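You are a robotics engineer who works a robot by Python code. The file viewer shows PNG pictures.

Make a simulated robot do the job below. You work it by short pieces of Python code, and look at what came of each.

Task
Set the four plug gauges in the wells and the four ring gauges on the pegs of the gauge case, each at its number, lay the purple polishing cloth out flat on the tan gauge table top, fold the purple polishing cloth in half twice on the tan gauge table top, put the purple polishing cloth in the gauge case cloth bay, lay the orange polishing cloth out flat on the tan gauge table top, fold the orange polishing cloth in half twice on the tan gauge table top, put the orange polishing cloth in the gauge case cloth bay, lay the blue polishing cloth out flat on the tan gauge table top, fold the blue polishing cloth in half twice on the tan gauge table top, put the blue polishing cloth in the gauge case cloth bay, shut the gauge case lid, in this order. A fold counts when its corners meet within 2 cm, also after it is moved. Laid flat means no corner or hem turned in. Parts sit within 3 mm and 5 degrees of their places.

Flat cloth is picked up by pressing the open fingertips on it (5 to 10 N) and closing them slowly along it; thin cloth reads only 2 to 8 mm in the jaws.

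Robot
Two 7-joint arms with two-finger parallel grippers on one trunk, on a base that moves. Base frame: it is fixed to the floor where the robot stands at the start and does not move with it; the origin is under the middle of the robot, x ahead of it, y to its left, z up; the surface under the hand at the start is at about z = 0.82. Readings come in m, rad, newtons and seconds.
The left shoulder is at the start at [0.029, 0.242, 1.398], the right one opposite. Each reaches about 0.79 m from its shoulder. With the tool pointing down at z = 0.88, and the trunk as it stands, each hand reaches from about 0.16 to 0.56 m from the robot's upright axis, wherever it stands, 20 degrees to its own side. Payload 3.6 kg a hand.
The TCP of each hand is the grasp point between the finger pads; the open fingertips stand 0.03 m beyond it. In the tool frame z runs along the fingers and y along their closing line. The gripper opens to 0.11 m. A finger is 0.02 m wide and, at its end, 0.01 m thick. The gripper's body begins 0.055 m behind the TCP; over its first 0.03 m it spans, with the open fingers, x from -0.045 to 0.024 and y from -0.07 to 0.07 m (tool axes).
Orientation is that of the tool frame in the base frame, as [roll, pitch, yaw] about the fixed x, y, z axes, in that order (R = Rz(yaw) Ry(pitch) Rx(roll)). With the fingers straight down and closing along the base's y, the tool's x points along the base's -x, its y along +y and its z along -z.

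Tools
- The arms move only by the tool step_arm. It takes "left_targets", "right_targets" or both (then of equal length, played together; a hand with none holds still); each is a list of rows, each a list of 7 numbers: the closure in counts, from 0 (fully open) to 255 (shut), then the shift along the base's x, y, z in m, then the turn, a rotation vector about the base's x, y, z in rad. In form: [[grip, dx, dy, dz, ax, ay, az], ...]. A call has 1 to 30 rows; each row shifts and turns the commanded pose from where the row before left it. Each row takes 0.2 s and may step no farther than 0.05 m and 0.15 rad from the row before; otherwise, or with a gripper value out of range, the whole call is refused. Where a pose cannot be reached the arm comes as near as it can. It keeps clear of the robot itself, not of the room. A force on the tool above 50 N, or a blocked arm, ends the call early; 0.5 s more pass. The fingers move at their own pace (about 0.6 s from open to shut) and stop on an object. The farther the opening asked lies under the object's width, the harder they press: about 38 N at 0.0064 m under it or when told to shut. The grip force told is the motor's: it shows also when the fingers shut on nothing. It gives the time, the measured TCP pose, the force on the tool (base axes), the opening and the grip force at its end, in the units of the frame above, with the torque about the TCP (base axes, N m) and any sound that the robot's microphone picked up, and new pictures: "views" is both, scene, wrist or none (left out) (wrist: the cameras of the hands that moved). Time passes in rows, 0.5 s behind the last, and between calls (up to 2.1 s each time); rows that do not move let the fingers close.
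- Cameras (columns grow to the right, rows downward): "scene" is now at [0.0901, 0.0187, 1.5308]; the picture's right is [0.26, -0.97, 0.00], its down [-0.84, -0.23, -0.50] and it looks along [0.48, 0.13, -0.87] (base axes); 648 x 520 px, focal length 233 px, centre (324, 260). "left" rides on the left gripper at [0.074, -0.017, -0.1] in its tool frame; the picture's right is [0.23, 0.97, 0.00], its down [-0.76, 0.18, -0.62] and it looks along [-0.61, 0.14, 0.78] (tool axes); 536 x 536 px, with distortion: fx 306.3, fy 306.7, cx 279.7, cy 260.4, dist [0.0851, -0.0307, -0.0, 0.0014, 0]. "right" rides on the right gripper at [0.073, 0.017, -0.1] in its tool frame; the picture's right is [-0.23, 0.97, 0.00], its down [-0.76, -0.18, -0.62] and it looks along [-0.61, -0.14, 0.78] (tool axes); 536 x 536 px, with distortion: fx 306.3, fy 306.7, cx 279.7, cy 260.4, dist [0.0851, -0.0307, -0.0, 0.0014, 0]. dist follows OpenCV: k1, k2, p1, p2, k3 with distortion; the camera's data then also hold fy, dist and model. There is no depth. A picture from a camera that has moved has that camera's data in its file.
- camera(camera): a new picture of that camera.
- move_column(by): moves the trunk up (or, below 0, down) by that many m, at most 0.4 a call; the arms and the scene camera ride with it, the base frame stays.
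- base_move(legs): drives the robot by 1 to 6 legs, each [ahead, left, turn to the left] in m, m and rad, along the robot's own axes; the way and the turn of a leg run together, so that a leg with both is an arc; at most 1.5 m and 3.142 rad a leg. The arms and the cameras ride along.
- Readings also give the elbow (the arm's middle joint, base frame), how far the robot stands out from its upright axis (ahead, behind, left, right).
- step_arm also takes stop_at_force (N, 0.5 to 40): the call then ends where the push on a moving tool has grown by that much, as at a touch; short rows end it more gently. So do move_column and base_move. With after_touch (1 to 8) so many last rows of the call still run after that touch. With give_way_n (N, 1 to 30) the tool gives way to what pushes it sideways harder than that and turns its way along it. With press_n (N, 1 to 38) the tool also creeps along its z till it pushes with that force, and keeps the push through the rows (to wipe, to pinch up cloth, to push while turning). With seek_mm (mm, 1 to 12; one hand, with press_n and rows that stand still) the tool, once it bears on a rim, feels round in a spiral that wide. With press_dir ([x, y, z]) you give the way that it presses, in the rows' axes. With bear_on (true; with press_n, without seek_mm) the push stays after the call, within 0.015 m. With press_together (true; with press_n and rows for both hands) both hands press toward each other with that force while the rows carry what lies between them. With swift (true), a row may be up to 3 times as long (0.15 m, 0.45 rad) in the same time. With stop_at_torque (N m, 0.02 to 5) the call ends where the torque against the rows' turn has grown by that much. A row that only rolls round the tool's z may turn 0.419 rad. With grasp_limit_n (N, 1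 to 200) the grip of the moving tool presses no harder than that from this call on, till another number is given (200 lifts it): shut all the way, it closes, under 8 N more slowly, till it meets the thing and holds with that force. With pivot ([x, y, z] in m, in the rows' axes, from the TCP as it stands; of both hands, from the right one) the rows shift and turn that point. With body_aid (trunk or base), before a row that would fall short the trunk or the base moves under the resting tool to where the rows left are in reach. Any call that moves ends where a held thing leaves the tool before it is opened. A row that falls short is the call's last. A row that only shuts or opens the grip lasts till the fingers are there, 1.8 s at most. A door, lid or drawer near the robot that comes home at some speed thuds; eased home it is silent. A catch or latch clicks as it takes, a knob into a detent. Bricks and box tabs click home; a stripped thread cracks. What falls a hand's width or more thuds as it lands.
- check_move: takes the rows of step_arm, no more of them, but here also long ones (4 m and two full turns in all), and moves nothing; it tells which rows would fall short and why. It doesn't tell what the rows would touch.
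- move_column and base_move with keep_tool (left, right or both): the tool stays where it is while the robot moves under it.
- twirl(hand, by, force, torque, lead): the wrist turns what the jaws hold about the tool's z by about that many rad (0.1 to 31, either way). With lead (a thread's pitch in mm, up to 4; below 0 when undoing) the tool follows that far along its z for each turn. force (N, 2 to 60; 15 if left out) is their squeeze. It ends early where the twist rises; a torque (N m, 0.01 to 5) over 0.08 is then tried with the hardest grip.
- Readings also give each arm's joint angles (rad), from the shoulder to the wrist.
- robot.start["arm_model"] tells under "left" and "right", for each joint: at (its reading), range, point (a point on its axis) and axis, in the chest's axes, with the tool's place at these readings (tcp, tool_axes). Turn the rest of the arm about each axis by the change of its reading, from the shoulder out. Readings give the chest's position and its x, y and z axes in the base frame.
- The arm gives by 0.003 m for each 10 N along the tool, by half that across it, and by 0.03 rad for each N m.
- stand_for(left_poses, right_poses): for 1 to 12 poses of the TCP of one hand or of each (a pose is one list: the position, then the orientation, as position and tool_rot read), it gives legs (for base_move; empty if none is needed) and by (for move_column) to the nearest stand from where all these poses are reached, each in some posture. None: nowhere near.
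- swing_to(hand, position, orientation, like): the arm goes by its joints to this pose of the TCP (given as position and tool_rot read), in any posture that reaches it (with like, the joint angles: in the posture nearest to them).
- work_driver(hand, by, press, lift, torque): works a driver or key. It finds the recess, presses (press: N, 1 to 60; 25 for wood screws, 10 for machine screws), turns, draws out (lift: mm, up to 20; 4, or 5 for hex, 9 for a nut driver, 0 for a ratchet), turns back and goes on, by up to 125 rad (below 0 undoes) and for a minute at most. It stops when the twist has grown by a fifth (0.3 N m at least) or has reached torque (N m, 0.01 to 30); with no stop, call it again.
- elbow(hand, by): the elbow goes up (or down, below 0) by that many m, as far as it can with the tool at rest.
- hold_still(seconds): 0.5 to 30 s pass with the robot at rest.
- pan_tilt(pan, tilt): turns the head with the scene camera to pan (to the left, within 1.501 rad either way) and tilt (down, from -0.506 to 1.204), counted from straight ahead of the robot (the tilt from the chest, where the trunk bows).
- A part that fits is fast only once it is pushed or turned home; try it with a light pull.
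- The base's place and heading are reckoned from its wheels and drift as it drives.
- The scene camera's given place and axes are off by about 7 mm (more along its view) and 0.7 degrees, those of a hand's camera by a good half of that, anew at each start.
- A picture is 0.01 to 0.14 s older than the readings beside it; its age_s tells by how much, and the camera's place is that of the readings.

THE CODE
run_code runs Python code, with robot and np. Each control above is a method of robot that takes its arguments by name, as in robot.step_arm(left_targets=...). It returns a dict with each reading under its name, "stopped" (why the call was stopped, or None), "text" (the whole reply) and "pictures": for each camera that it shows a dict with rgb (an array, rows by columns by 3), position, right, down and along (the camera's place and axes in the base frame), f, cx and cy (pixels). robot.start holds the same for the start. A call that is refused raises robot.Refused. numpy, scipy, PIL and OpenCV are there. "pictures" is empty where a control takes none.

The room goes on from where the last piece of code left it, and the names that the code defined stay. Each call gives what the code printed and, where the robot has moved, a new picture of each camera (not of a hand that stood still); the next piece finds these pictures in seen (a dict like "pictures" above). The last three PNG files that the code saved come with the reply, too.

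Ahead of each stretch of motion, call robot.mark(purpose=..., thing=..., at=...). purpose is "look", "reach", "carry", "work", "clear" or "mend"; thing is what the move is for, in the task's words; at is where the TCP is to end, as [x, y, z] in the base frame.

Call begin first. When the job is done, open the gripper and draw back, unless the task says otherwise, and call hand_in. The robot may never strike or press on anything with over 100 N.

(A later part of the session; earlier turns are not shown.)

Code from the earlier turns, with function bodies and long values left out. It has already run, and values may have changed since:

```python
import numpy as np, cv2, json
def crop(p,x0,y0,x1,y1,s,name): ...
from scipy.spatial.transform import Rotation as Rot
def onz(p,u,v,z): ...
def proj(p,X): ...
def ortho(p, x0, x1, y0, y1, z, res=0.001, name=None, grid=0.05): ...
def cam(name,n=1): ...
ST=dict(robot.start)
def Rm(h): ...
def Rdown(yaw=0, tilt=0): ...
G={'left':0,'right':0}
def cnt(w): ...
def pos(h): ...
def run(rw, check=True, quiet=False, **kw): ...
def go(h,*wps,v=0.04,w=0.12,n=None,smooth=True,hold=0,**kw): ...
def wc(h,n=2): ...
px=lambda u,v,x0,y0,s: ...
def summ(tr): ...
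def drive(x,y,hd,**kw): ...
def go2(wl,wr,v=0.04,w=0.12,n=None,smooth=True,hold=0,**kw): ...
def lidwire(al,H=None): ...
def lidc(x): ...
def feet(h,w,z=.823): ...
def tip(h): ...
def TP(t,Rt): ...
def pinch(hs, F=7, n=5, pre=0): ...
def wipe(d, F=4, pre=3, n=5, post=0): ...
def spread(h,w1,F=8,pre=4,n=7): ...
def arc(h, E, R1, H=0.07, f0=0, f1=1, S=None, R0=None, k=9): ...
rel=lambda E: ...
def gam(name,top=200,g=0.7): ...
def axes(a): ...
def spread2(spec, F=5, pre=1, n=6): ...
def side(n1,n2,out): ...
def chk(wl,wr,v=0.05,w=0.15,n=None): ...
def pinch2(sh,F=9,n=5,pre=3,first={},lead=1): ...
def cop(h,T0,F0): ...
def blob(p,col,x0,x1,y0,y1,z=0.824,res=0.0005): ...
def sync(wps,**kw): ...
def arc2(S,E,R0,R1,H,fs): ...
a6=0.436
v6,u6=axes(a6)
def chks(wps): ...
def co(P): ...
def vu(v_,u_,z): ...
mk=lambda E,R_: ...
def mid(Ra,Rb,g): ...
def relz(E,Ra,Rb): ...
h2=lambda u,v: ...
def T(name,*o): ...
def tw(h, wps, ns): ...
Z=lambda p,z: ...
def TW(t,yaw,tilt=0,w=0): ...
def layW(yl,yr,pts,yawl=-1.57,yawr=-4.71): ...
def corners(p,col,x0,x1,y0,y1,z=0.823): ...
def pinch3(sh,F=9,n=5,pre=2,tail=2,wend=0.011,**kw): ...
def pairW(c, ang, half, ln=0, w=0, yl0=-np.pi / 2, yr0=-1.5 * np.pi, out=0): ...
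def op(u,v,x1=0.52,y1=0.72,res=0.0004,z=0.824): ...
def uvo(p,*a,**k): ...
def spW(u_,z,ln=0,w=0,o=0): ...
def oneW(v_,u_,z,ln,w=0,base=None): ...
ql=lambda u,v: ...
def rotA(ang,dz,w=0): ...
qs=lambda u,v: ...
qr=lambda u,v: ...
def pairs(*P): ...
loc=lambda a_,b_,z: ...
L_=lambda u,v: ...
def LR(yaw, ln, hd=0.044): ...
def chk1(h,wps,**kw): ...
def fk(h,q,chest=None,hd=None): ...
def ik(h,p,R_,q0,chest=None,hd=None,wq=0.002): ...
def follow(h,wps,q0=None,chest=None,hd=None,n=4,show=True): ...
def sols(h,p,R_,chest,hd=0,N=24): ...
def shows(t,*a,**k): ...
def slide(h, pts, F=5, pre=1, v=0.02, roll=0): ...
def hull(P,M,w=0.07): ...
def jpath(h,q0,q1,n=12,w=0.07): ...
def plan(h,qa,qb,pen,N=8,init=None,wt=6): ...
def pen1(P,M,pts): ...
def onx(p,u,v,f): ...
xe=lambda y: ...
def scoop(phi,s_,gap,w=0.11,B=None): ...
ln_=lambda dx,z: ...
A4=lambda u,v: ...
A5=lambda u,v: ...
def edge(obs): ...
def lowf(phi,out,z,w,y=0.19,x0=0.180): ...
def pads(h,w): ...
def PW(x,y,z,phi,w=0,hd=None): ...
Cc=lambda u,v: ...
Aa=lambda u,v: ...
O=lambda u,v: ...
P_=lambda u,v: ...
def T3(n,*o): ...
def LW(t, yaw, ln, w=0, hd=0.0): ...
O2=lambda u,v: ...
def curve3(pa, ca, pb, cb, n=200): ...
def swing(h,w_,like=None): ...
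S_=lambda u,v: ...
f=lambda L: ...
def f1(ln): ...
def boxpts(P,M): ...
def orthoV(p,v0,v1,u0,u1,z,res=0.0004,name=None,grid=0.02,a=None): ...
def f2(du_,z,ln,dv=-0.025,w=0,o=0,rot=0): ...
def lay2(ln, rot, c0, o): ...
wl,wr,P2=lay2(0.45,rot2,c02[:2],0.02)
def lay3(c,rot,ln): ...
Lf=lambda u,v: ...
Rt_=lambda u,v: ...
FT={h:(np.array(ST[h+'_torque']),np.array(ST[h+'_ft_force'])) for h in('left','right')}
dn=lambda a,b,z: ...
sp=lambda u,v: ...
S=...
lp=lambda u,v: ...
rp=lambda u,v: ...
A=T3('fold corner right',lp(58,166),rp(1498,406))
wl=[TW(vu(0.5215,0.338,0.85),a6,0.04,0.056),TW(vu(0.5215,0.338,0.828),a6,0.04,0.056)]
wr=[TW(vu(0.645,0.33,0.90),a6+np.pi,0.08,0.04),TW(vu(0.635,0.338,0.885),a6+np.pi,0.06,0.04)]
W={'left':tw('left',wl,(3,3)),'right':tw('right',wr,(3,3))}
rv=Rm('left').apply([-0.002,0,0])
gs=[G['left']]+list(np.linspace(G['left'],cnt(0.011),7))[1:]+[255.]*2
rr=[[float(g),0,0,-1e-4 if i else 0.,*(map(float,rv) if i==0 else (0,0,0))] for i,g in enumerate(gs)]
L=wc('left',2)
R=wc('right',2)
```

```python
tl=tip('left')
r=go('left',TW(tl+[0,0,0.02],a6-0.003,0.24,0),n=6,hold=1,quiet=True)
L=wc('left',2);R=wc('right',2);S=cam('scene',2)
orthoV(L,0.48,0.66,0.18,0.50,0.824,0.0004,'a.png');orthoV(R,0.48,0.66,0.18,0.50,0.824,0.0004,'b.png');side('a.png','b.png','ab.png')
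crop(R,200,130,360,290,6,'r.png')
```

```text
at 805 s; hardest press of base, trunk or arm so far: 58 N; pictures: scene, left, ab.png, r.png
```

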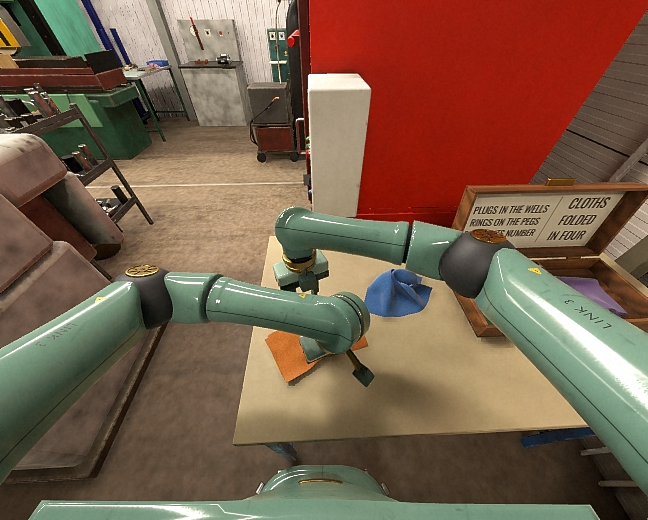

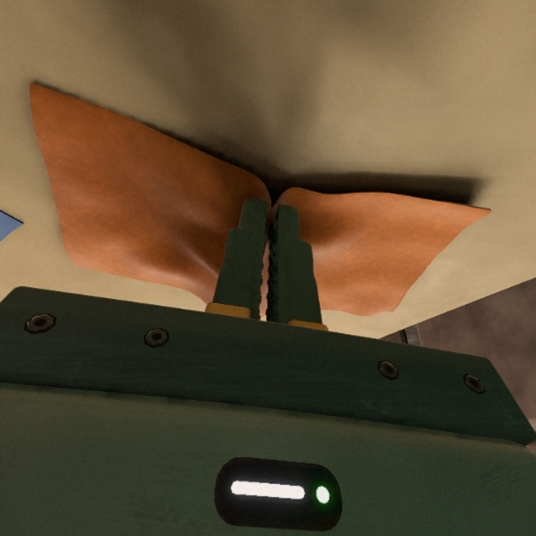

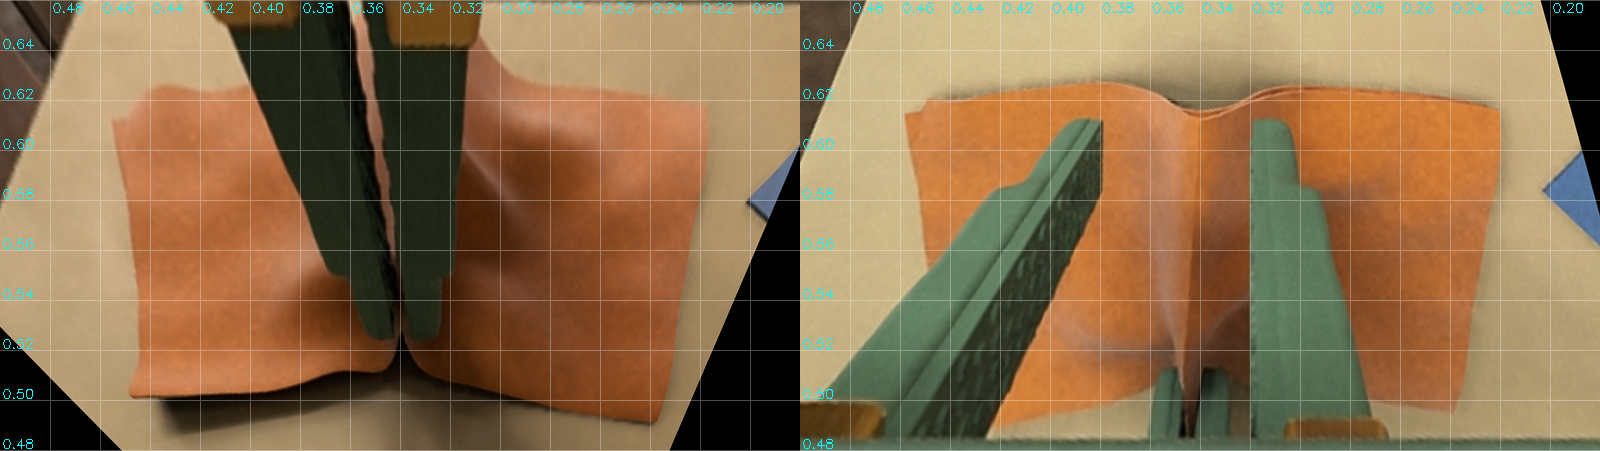

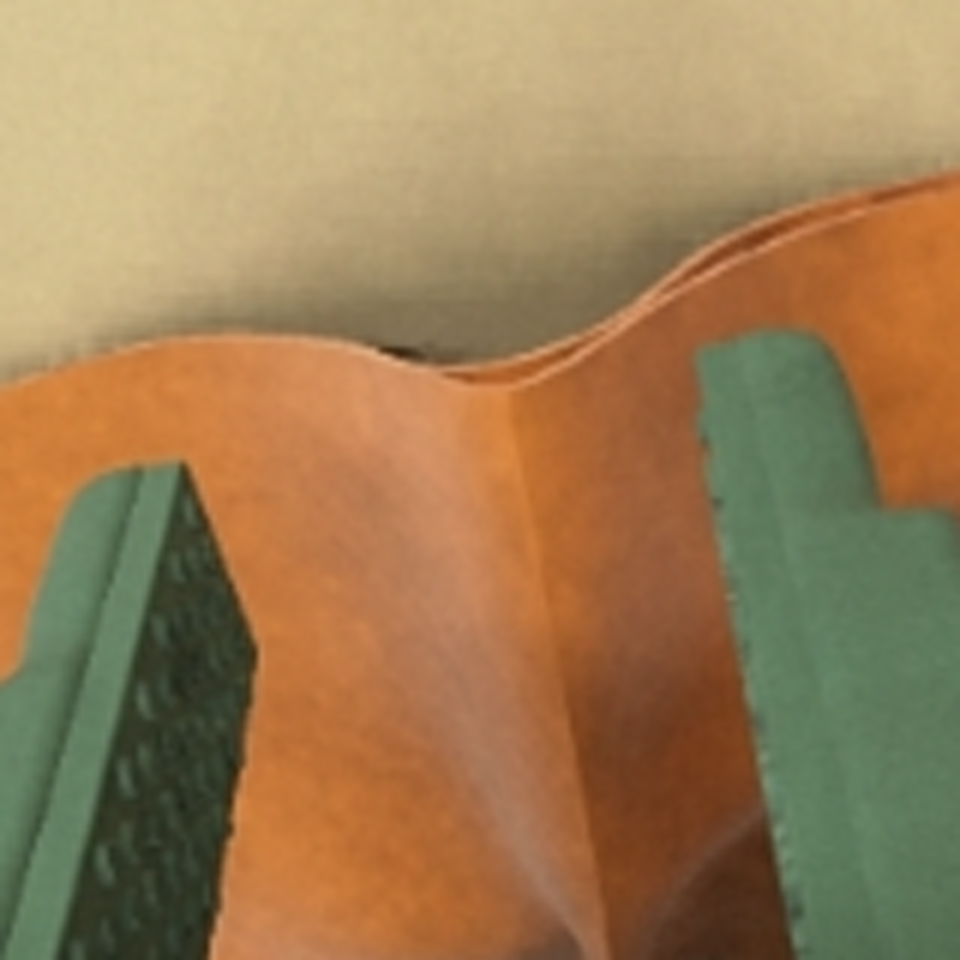

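```python
robot.mark(purpose='reach',thing='orange polishing cloth',at=vu(0.616,0.338,0.854).round(3).tolist())
FT['right']=(np.array(ST['right_torque']),np.array(ST['right_ft_force']))
wr=[TW(vu(0.617,0.3375,0.866),a6+np.pi,0.02,0.054),TW(vu(0.6155,0.3375,0.838),a6+np.pi,0.01,0.054)]
r=sync({'right':tw('right',wr,(2,3))+[wr[-1]]},quiet=True)
L=wc('left',2);R=wc('right',2)
orthoV(R,0.48,0.66,0.18,0.50,0.824,0.0004,'b.png')
crop(R,170,130,380,290,5,'r.png');print(co(tip('right')),tip('right'))
```

```text
[0.6153 0.338 ] [0.415  0.5662 0.8382]
at 807 s; hardest press of base, trunk or arm so far: 58 N; pictures: scene, right, b.png, r.png
```

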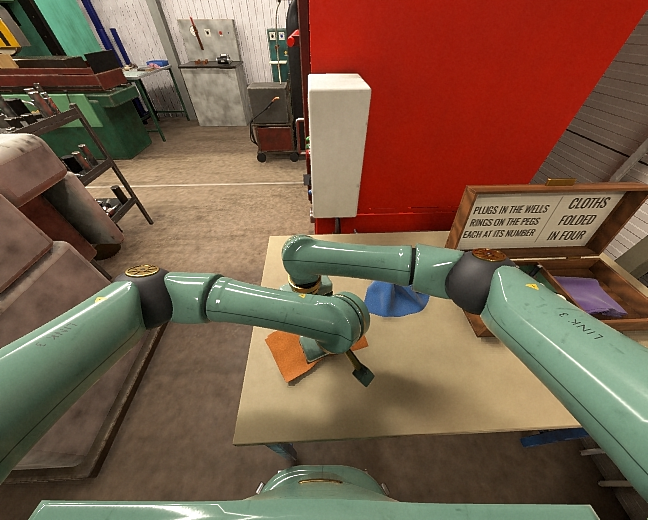

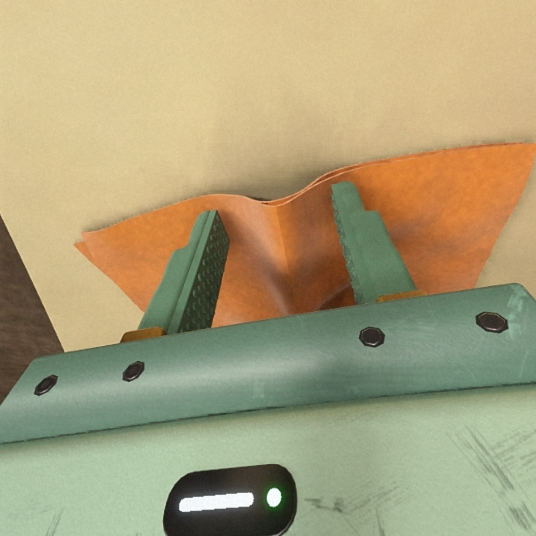

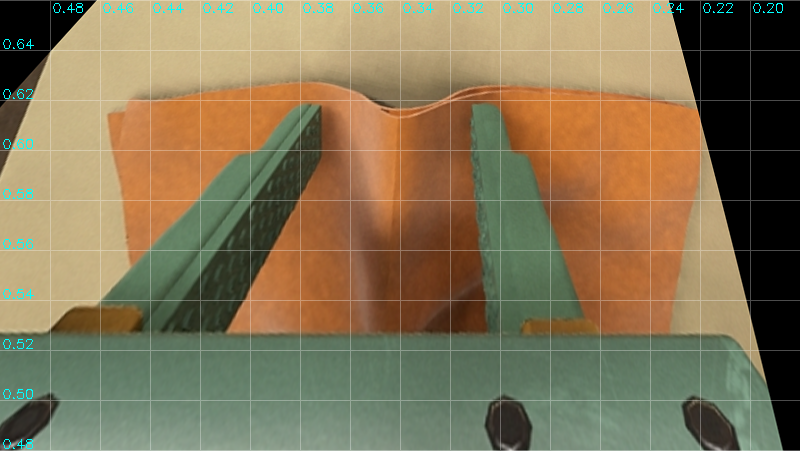

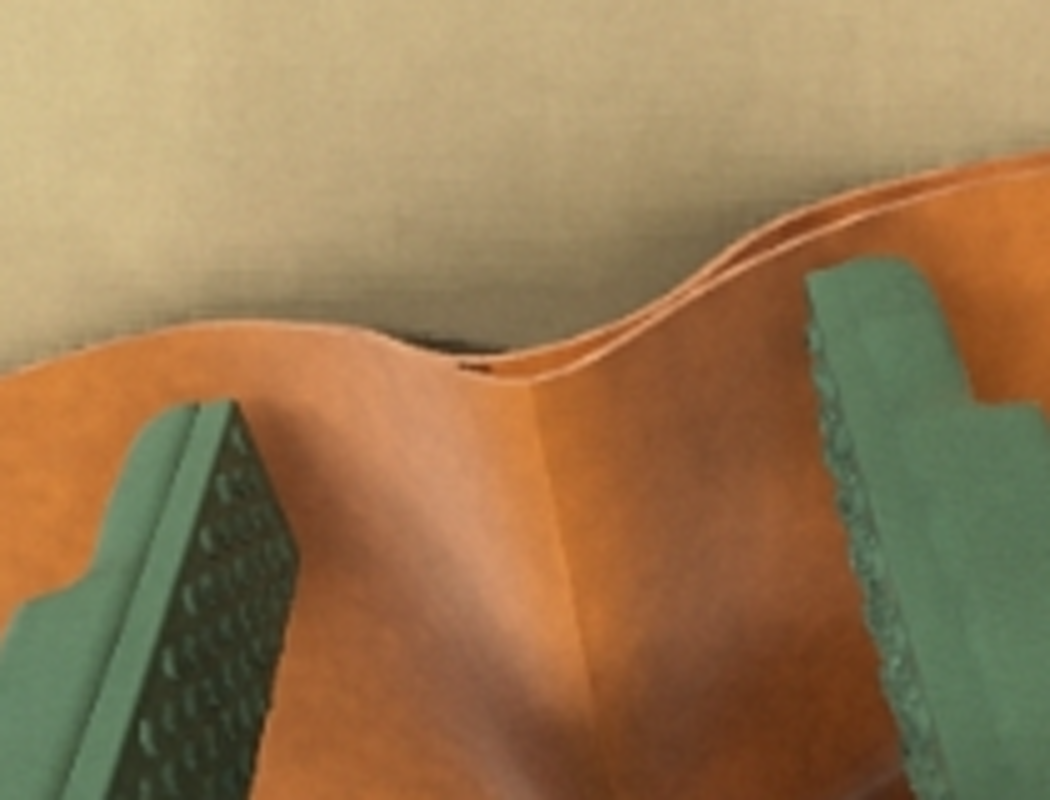

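```python
def repose(p,P_,R_):
    q=dict(p);dR=R_*p['tR'].inv()
    q['position']=np.array(P_)+dR.apply(np.array(p['position'])-p['tp'])
    for k in('right','down','along'): q[k]=dR.apply(np.array(p[k]))
    return q
R1=repose(R,[0.4344,0.5756,0.9147],Rot.from_euler('xyz',[-3.136,0.054,0.431]))
X=T3('apex',(R1,*px(510,389,200,130,6)),(R,*px(528,381,170,130,5)));print(co(X),co(R['position']),R['position'][2],co(R1['position']),R1['position'][2])
```

```text
apex [0.4304 0.5718 0.8587] [0.0003, 0.0003]
[0.6316 0.3365] [0.6906 0.3219] 0.9673679156327525 [0.7155 0.3204] 1.010640702665897
at 807 s; hardest press of base, trunk or arm so far: 58 N; pictures: none, as the robot has not moved
```

```python
robot.mark(purpose='work',thing='orange polishing cloth',at=pos('right').round(3).tolist())
ws=(0.046,0.038,0.03,0.023,0.017,0.011,0,0,0)
r=sync({'right':[TW(vu(0.618,0.3372,0.8355 if i else 0.8365),a6+np.pi,0.01,w_) for i,w_ in enumerate(ws)]})
L=wc('left',2);R=wc('right',2)
orthoV(L,0.48,0.66,0.18,0.50,0.824,0.0004,'a.png');orthoV(R,0.48,0.66,0.18,0.50,0.824,0.0004,'b.png');side('a.png','b.png','ab.png')
crop(R,200,130,350,270,7,'r.png');print(co(tip('right')),tip('right'))
```

```text
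t 811.3
 left p [0.3243, 0.5239, 0.8686] rot [3.136, 0.241, -2.709] F [0.2, -0.3, -0.4] w 0.0044 gf 24.8 elbow [0.3  0.79 1.08] q [ 1.3  0.2 -1.7  1.8  1.6 -2.   2.8]
 right p [0.419, 0.5666, 0.8656] rot [-3.14, 0.012, 0.433] F [-0.3, -0.1, 0.2] w 0.0047 gf 13.2 elbow [0.31 0.3  1.11] q [ 1.4  0.  -1.6  1.3  1.8 -1.7 -1.8]
 >> right joints allow a turn about the tool's z of: [5.236, -1.222]
[0.6187 0.3367] [0.4187 0.5665 0.8356]
at 811 s; hardest press of base, trunk or arm so far: 58 N; pictures: scene, right, ab.png, r.png
```

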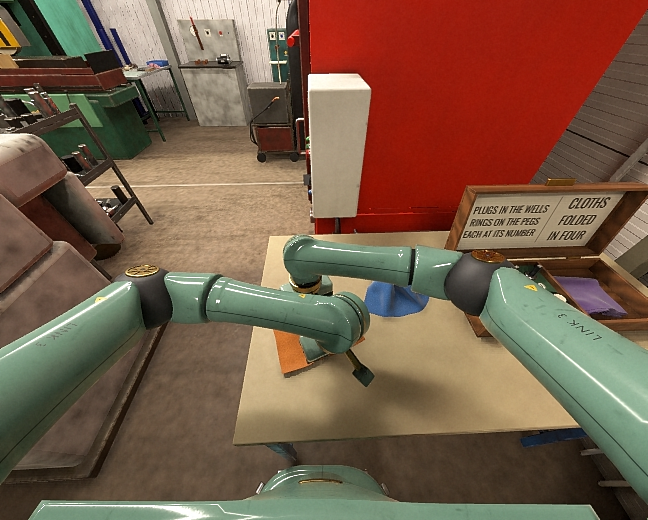

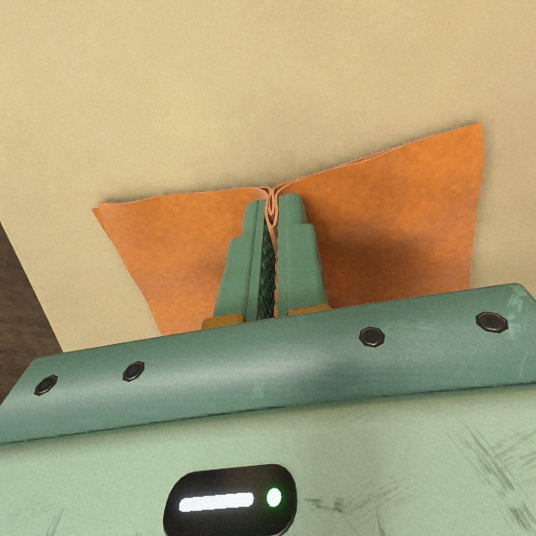

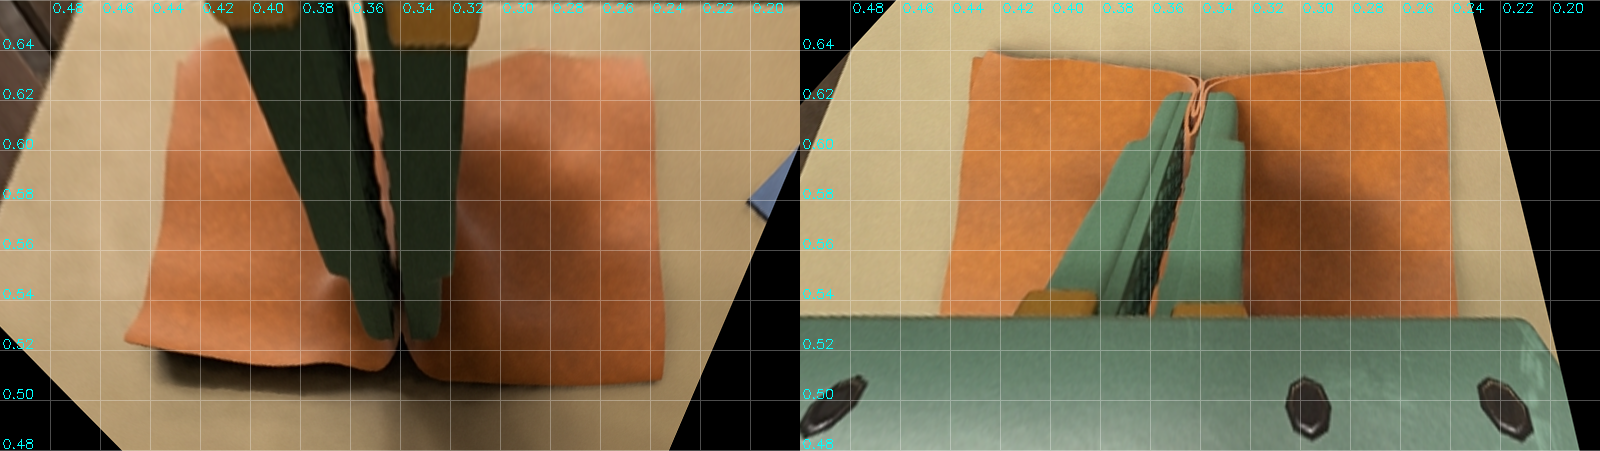

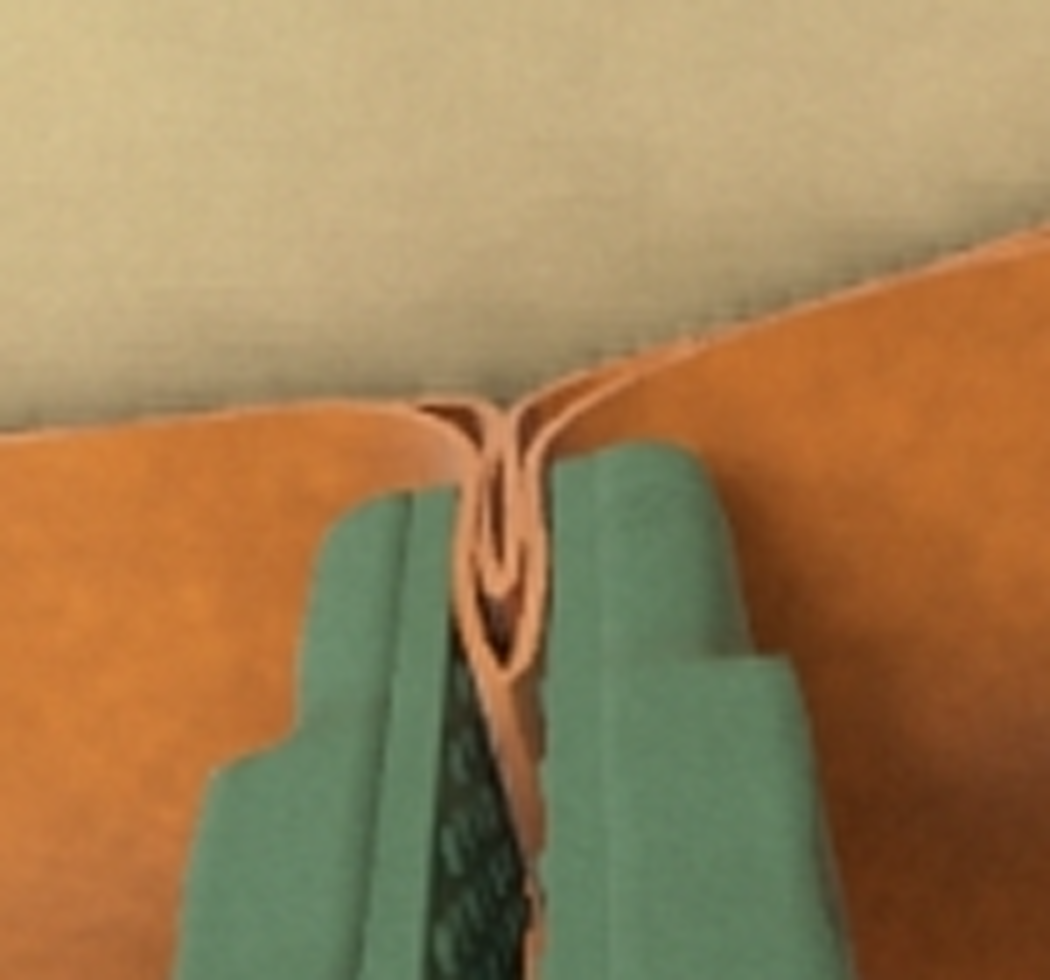

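```python
tR0=tip('right');tL0=Z(tR0-v6*0.0975+u6*0.001,tR0[2]);RL0=Rdown(a6,0.06);RR0=Rm('right')
cn=(tL0+tR0)/2;rot=-0.30;c0=(0.325,0.625)
up=[P2(cn,0.875,0,0,0),P2(cn*0.6+Z(c0,0)*0.4,0.94,0.08,0.01,rot*0.5),P2(Z(c0,0),0.96,0.25,0.015,rot)]
dl,dr,cend=lay3(c0,rot,0.33)
wl=[p[0] for p in up];wr=[p[1] for p in up]
print(chk(wl,wr,v=0.02));print(chk(wl+dl[1:],wr+dr[1:],n=30),cend)
follow('left',wl+dl[1:]);follow('right',wr+dr[1:])
```

```text
(11, 'every row is in reach')
(30, 'every row is in reach') [0.3478 0.4586 0.    ]
    [ 1.66  0.16 -1.92  1.85  1.83 -1.52  2.62] 0.0001 elbow [0.33 0.79 1.19]
    [ 1.95  0.19 -1.99  2.04  2.04 -1.46  2.48] 0.0 elbow [0.32 0.81 1.28]
    [ 2.06  0.22 -2.04  2.18  2.17 -1.57  2.43] 0.0 elbow [0.31 0.81 1.31]
    [ 2.01  0.13 -2.05  2.1   2.16 -1.58  2.45] 0.0 elbow [0.32 0.79 1.29]
    [ 1.9  -0.06 -2.01  1.85  2.24 -1.7   2.47] 0.0 elbow [0.32 0.73 1.26]
    [ 1.75 -0.12 -1.95  1.72  2.17 -1.79  2.5 ] 0.0001 elbow [0.33 0.71 1.22]
    [ 1.56 -0.19 -1.88  1.53  2.13 -1.98  2.54] 0.0001 elbow [0.32 0.68 1.16]
    [ 1.42 -0.24 -1.81  1.41  2.06 -2.1   2.55] 0.0001 elbow [0.3  0.67 1.12]
    [ 1.36 -0.26 -1.77  1.35  2.03 -2.16  2.54] 0.0002 elbow [0.29 0.66 1.11]
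    [ 1.42  0.06 -1.58  1.35  1.88 -1.81 -1.71] 0.0 elbow [0.32 0.3  1.13]
    [ 1.53  0.06 -1.52  1.44  2.04 -1.84 -1.47] 0.0 elbow [0.33 0.3  1.16]
    [ 1.49  0.07 -1.46  1.54  1.98 -1.71 -1.3 ] 0.0 elbow [0.33 0.3  1.15]
    [ 1.43  0.14 -1.44  1.59  1.93 -1.69 -1.35] 0.0 elbow [0.32 0.27 1.13]
    [ 1.34  0.33 -1.39  1.7   1.89 -1.64 -1.47] 0.0 elbow [0.3  0.21 1.11]
    [ 1.29  0.41 -1.4   1.72  1.86 -1.64 -1.52] 0.0 elbow [0.29 0.19 1.1 ]
    [ 1.2   0.49 -1.37  1.72  1.81 -1.58 -1.65] 0.0 elbow [0.28 0.17 1.08]
    [ 1.16  0.53 -1.35  1.71  1.78 -1.56 -1.72] 0.0 elbow [0.26 0.16 1.07]
    [ 1.14  0.55 -1.34  1.7   1.77 -1.56 -1.75] 0.0 elbow [0.26 0.15 1.07]
at 811 s; hardest press of base, trunk or arm so far: 58 N; pictures: scene
```

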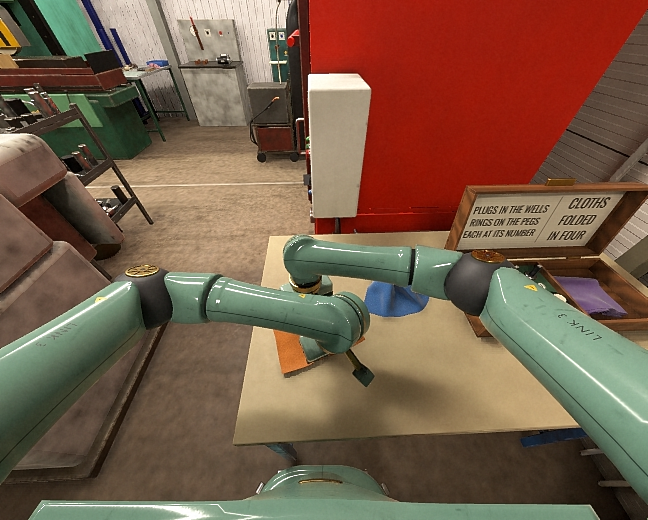

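```python
robot.mark(purpose='work',thing='orange polishing cloth',at=dl[-1][0].round(3).tolist())
W={'left':tw('left',wl,(4,5,5))+[wl[-1]],'right':tw('right',wr,(4,5,5))+[wr[-1]]}
r=sync(W)
L=wc('left',1);R=wc('right',1);S=cam('scene',2)
crop(L,130,40,410,280,3,'l.png');crop(R,130,40,410,280,3,'r.png');side('l.png','r.png','lr.png')
```

```text
t 814.7
 left p [0.2751, 0.6112, 0.9884] rot [2.89, 0.061, -3.019] F [0.2, -0.2, -0.2] w 0.0044 gf 24.5 elbow [0.32 0.85 1.2 ] q [ 1.7  0.3 -1.7  2.2  2.3 -2.2  2.8]
 right p [0.3753, 0.624, 0.9885] rot [-2.892, 0.025, 0.136] F [-0.1, -0.1, -0.6] w 0.0047 gf 12.7 elbow [0.33 0.3  1.16] q [ 1.5  0.1 -1.5  1.6  2.  -1.7 -1.3]
 >> left joints allow a turn about the tool's z of: [6.109, -1.571]
 >> right joints allow a turn about the tool's z of: [5.061, -1.745]
at 815 s; hardest press of base, trunk or arm so far: 58 N; pictures: scene, right, left, lr.png
```

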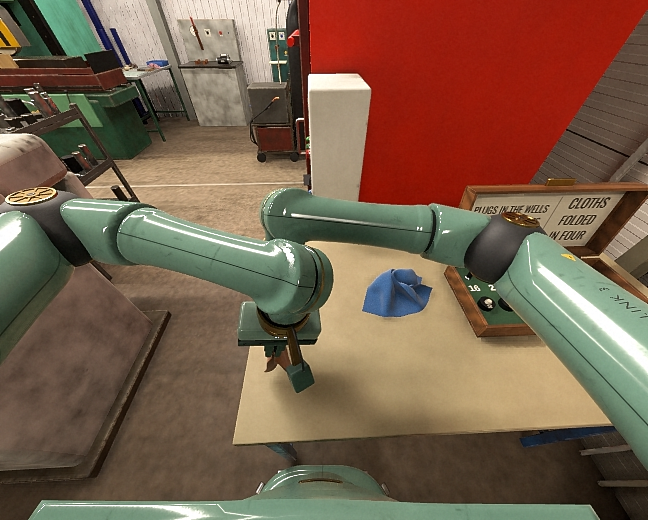

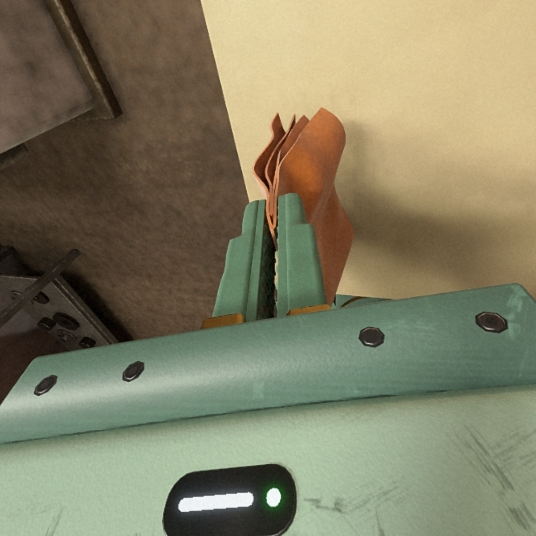

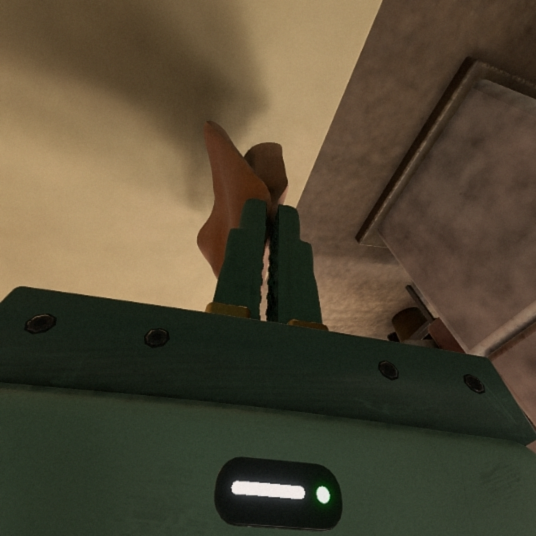

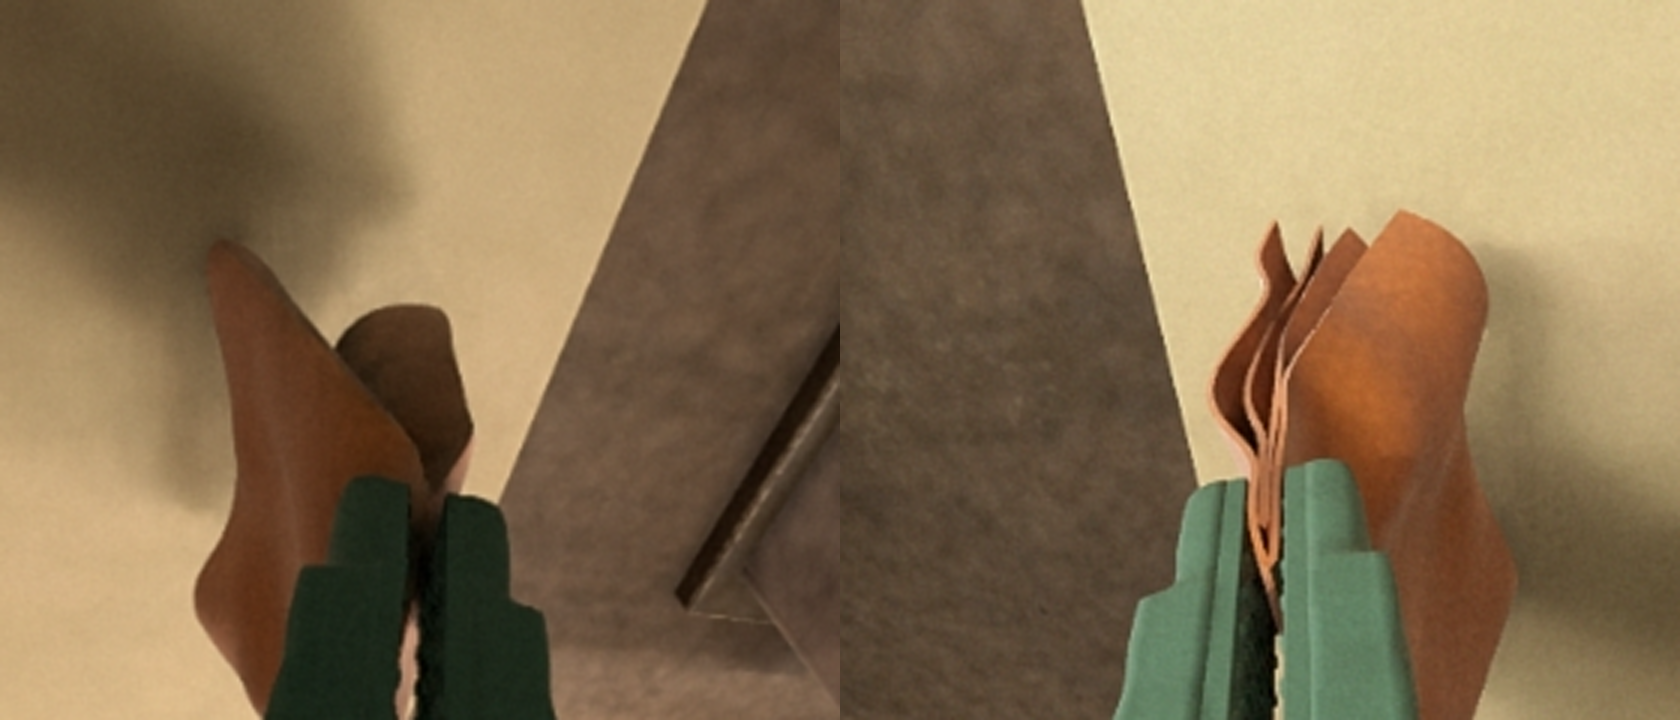

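```python
lp=lambda u,v:(L,*px(u,v,130,40,3));rp=lambda u,v:(R,*px(u-840,v,130,40,3))
vr,ur=axes(a6+rot)
for nm,a,b in(('fold corner',lp(218,240),rp(1517,580)),('bulge',lp(195,598),rp(1487,290)),('waist',lp(237,490),rp(1465,405))):
    X=T3(nm,a,b);print('   ',(X-Z(c0,0.96))@vr,(X-Z(c0,0.96))@ur,X[2]-0.96)
```

```text
fold corner [0.2788 0.5957 0.8451] [0.0016, 0.0016]
    -0.049731736005296436 -0.02273912755690417 -0.11485813135521172
bulge [0.3732 0.6068 0.8634] [0.0021, 0.0021]
    0.04532201961396145 -0.024526641421915893 -0.0965509795719155
waist [0.3405 0.6123 0.8536] [0.0016, 0.0016]
    0.013601677089046598 -0.014714253994386025 -0.10643866040843741
at 815 s; hardest press of base, trunk or arm so far: 58 N; pictures: none, as the robot has not moved
```

```python
def P4(s_,z,ln,dz=0.007,w=0,o=0.02):
    a,b=P2(Z(c0,0)-ur*s_,z,ln,o,rot,w)
    return (a[0]+[0,0,dz],a[1],a[2]),(b[0]-[0,0,dz],b[1],b[2])
A=[P4(-0.022,0.942,0.36),P4(-0.015,0.935,0.38),P4(0.03,0.924,0.38),P4(0.07,0.913,0.36),P4(0.10,0.897,0.34)]
B=[P4(0.13,0.875,0.33,0.006),P4(0.155,0.856,0.3,0.004),P4(0.175,0.845,0.28,0.002)]
wl=[p[0] for p in A];wr=[p[1] for p in A]
print(chk([p[0] for p in A+B],[p[1] for p in A+B],n=25))
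W={'left':tw('left',wl,(3,1,4,3,3)),'right':tw('right',wr,(3,1,4,3,3))};t_=chks(W);print(t_)
if 'short' not in t_:
    r=sync(W)
    L=wc('left',1);R=wc('right',1);S=cam('scene',2)
    crop(L,130,60,410,300,3,'l.png');crop(R,110,60,390,300,3,'r.png');side('l.png','r.png','lr.png')
    crop(S,240,310,360,410,8,'s.png')
```

```text
(25, 'every row is in reach')
every row is in reach
t 820.0
 left p [0.2883, 0.5099, 0.932] rot [2.807, 0.072, -3.028] F [-0.3, -0.3, -0.4] w 0.0044 gf 25.2 elbow [0.32 0.73 1.17] q [ 1.6 -0.1 -1.8  1.7  2.2 -2.1  2.7]
 right p [0.3896, 0.5223, 0.9177] rot [-2.8, 0.033, 0.143] F [-0.2, -0.1, 0.4] w 0.0047 gf 12.8 elbow [0.3  0.19 1.11] q [ 1.3  0.4 -1.5  1.7  1.8 -1.5 -1.6]
 >> left joints allow a turn about the tool's z of: [2.967, -0.873]
 >> right joints allow a turn about the tool's z of: [5.411, -1.396]
at 820 s; hardest press of base, trunk or arm so far: 58 N; pictures: scene, right, left, lr.png, s.png
```

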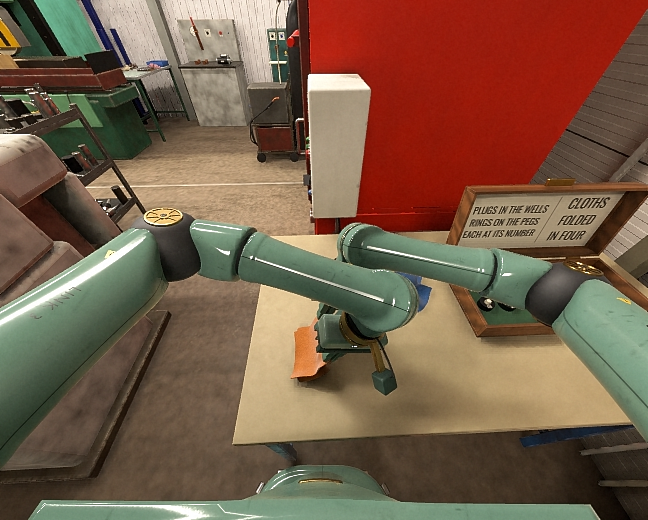

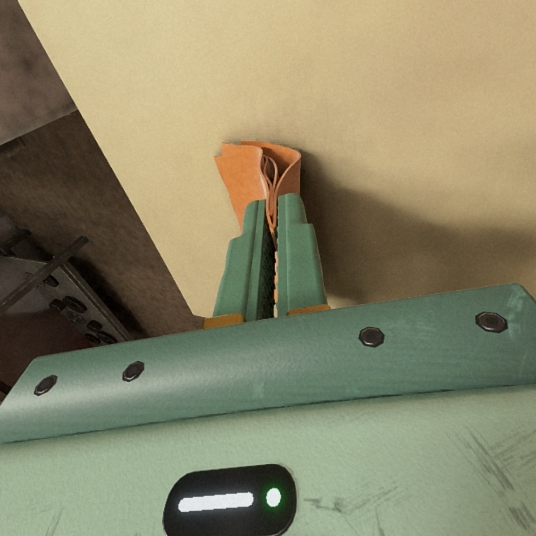

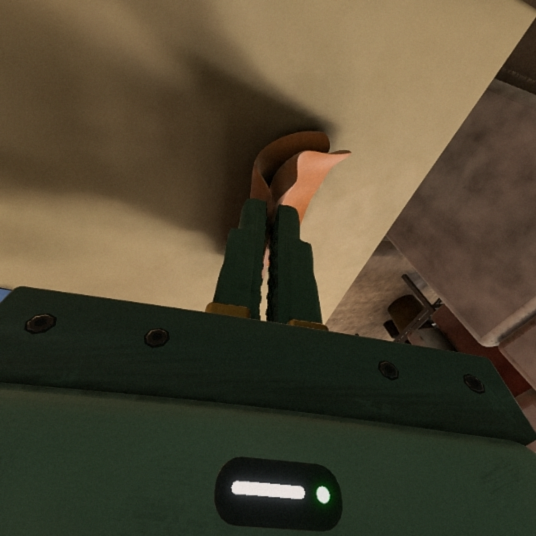

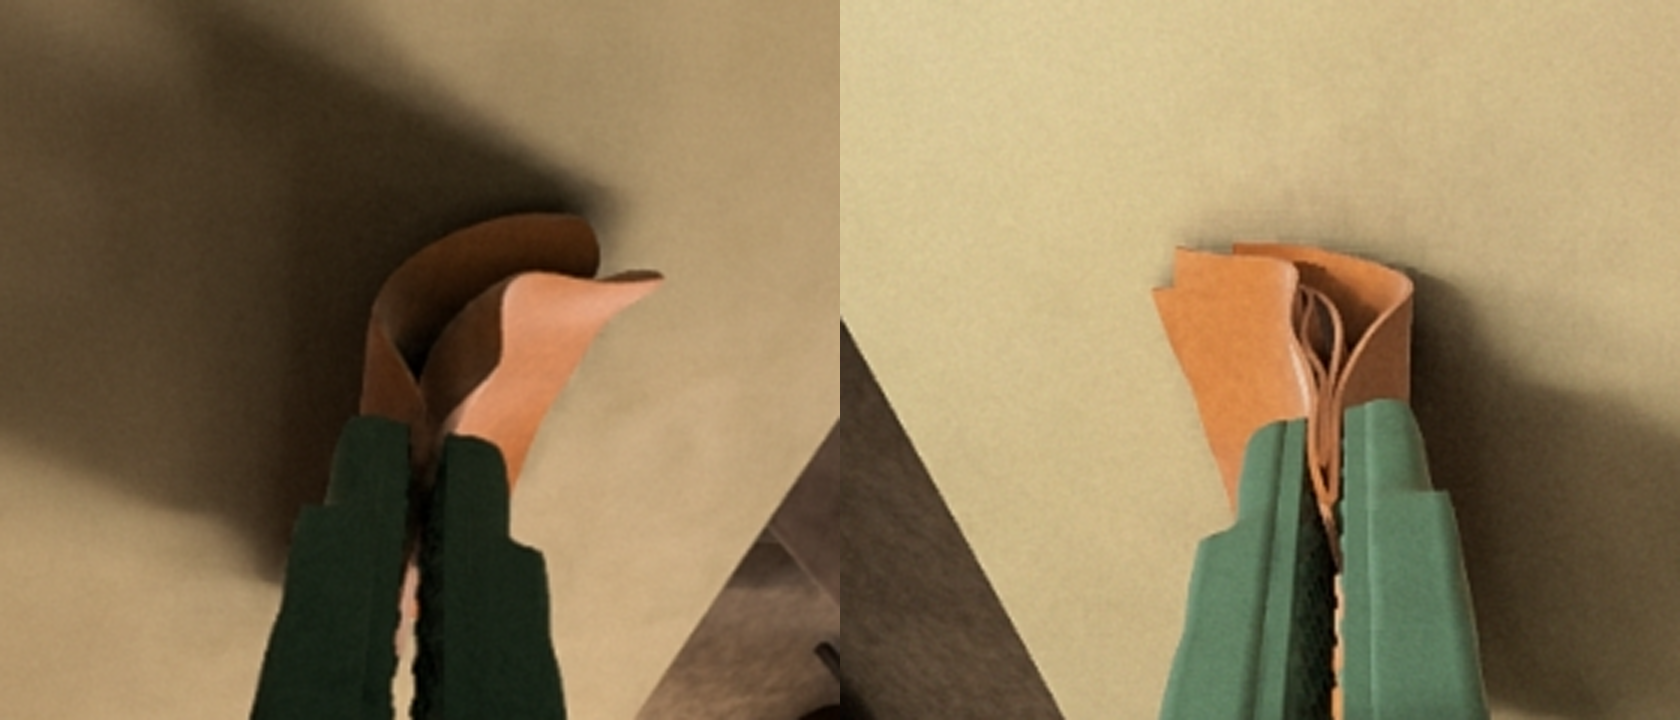

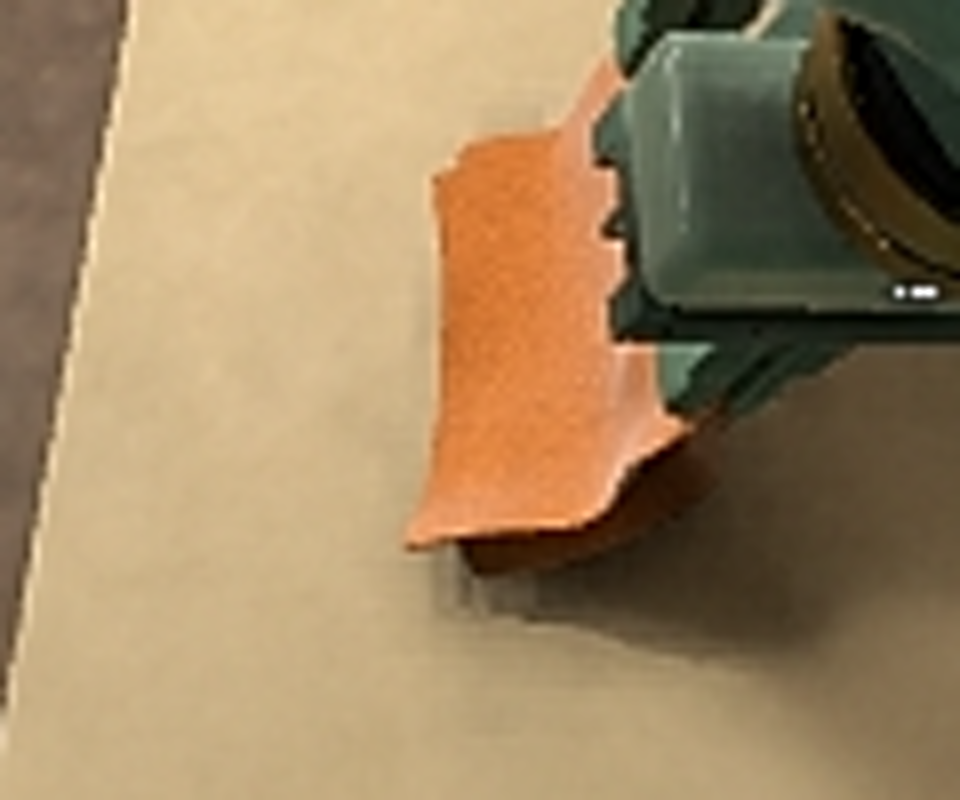

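```python
B=[P4(0.13,0.876,0.33,0.006),P4(0.155,0.857,0.32,0.004),P4(0.172,0.846,0.3,0.002),P4(0.186,0.843,0.3,0.001)]
wl=[p[0] for p in B];wr=[p[1] for p in B]
W={'left':tw('left',wl,(3,3,2,2)),'right':tw('right',wr,(3,3,2,2))};t_=chks(W);print(t_)
if 'short' not in t_:
    r=sync(W)
    L=wc('left',2);R=wc('right',2);S=cam('scene',3)
    crop(L,170,100,450,300,3,'l.png');crop(R,80,100,360,300,3,'r.png');side('l.png','r.png','lr.png')
    ortho(S,0.24,0.46,0.40,0.62,0.826,0.0003,'s.png',0.02);print(tip('left'),tip('right'))
```

```text
every row is in reach
t 822.4
 left p [0.3001, 0.4254, 0.8734] rot [2.836, 0.061, -3.028] F [0.1, -0.2, -0.6] w 0.0044 gf 23.8 elbow [0.29 0.65 1.11] q [ 1.4 -0.3 -1.8  1.3  2.  -2.1  2.5]
 right p [0.4009, 0.4391, 0.8711] rot [-2.838, 0.028, 0.145] F [-0.4, 0.0, -0.3] w 0.0047 gf 12.3 elbow [0.26 0.14 1.09] q [ 1.2  0.6 -1.4  1.7  1.8 -1.5 -1.8]
 >> left joints allow a turn about the tool's z of: [5.76, -0.698]
 >> right joints allow a turn about the tool's z of: [4.887, -1.222]
[0.3008 0.4346 0.8448] [0.3988 0.4479 0.8425]
at 822 s; hardest press of base, trunk or arm so far: 58 N; pictures: scene, right, left, lr.png, s.png
```

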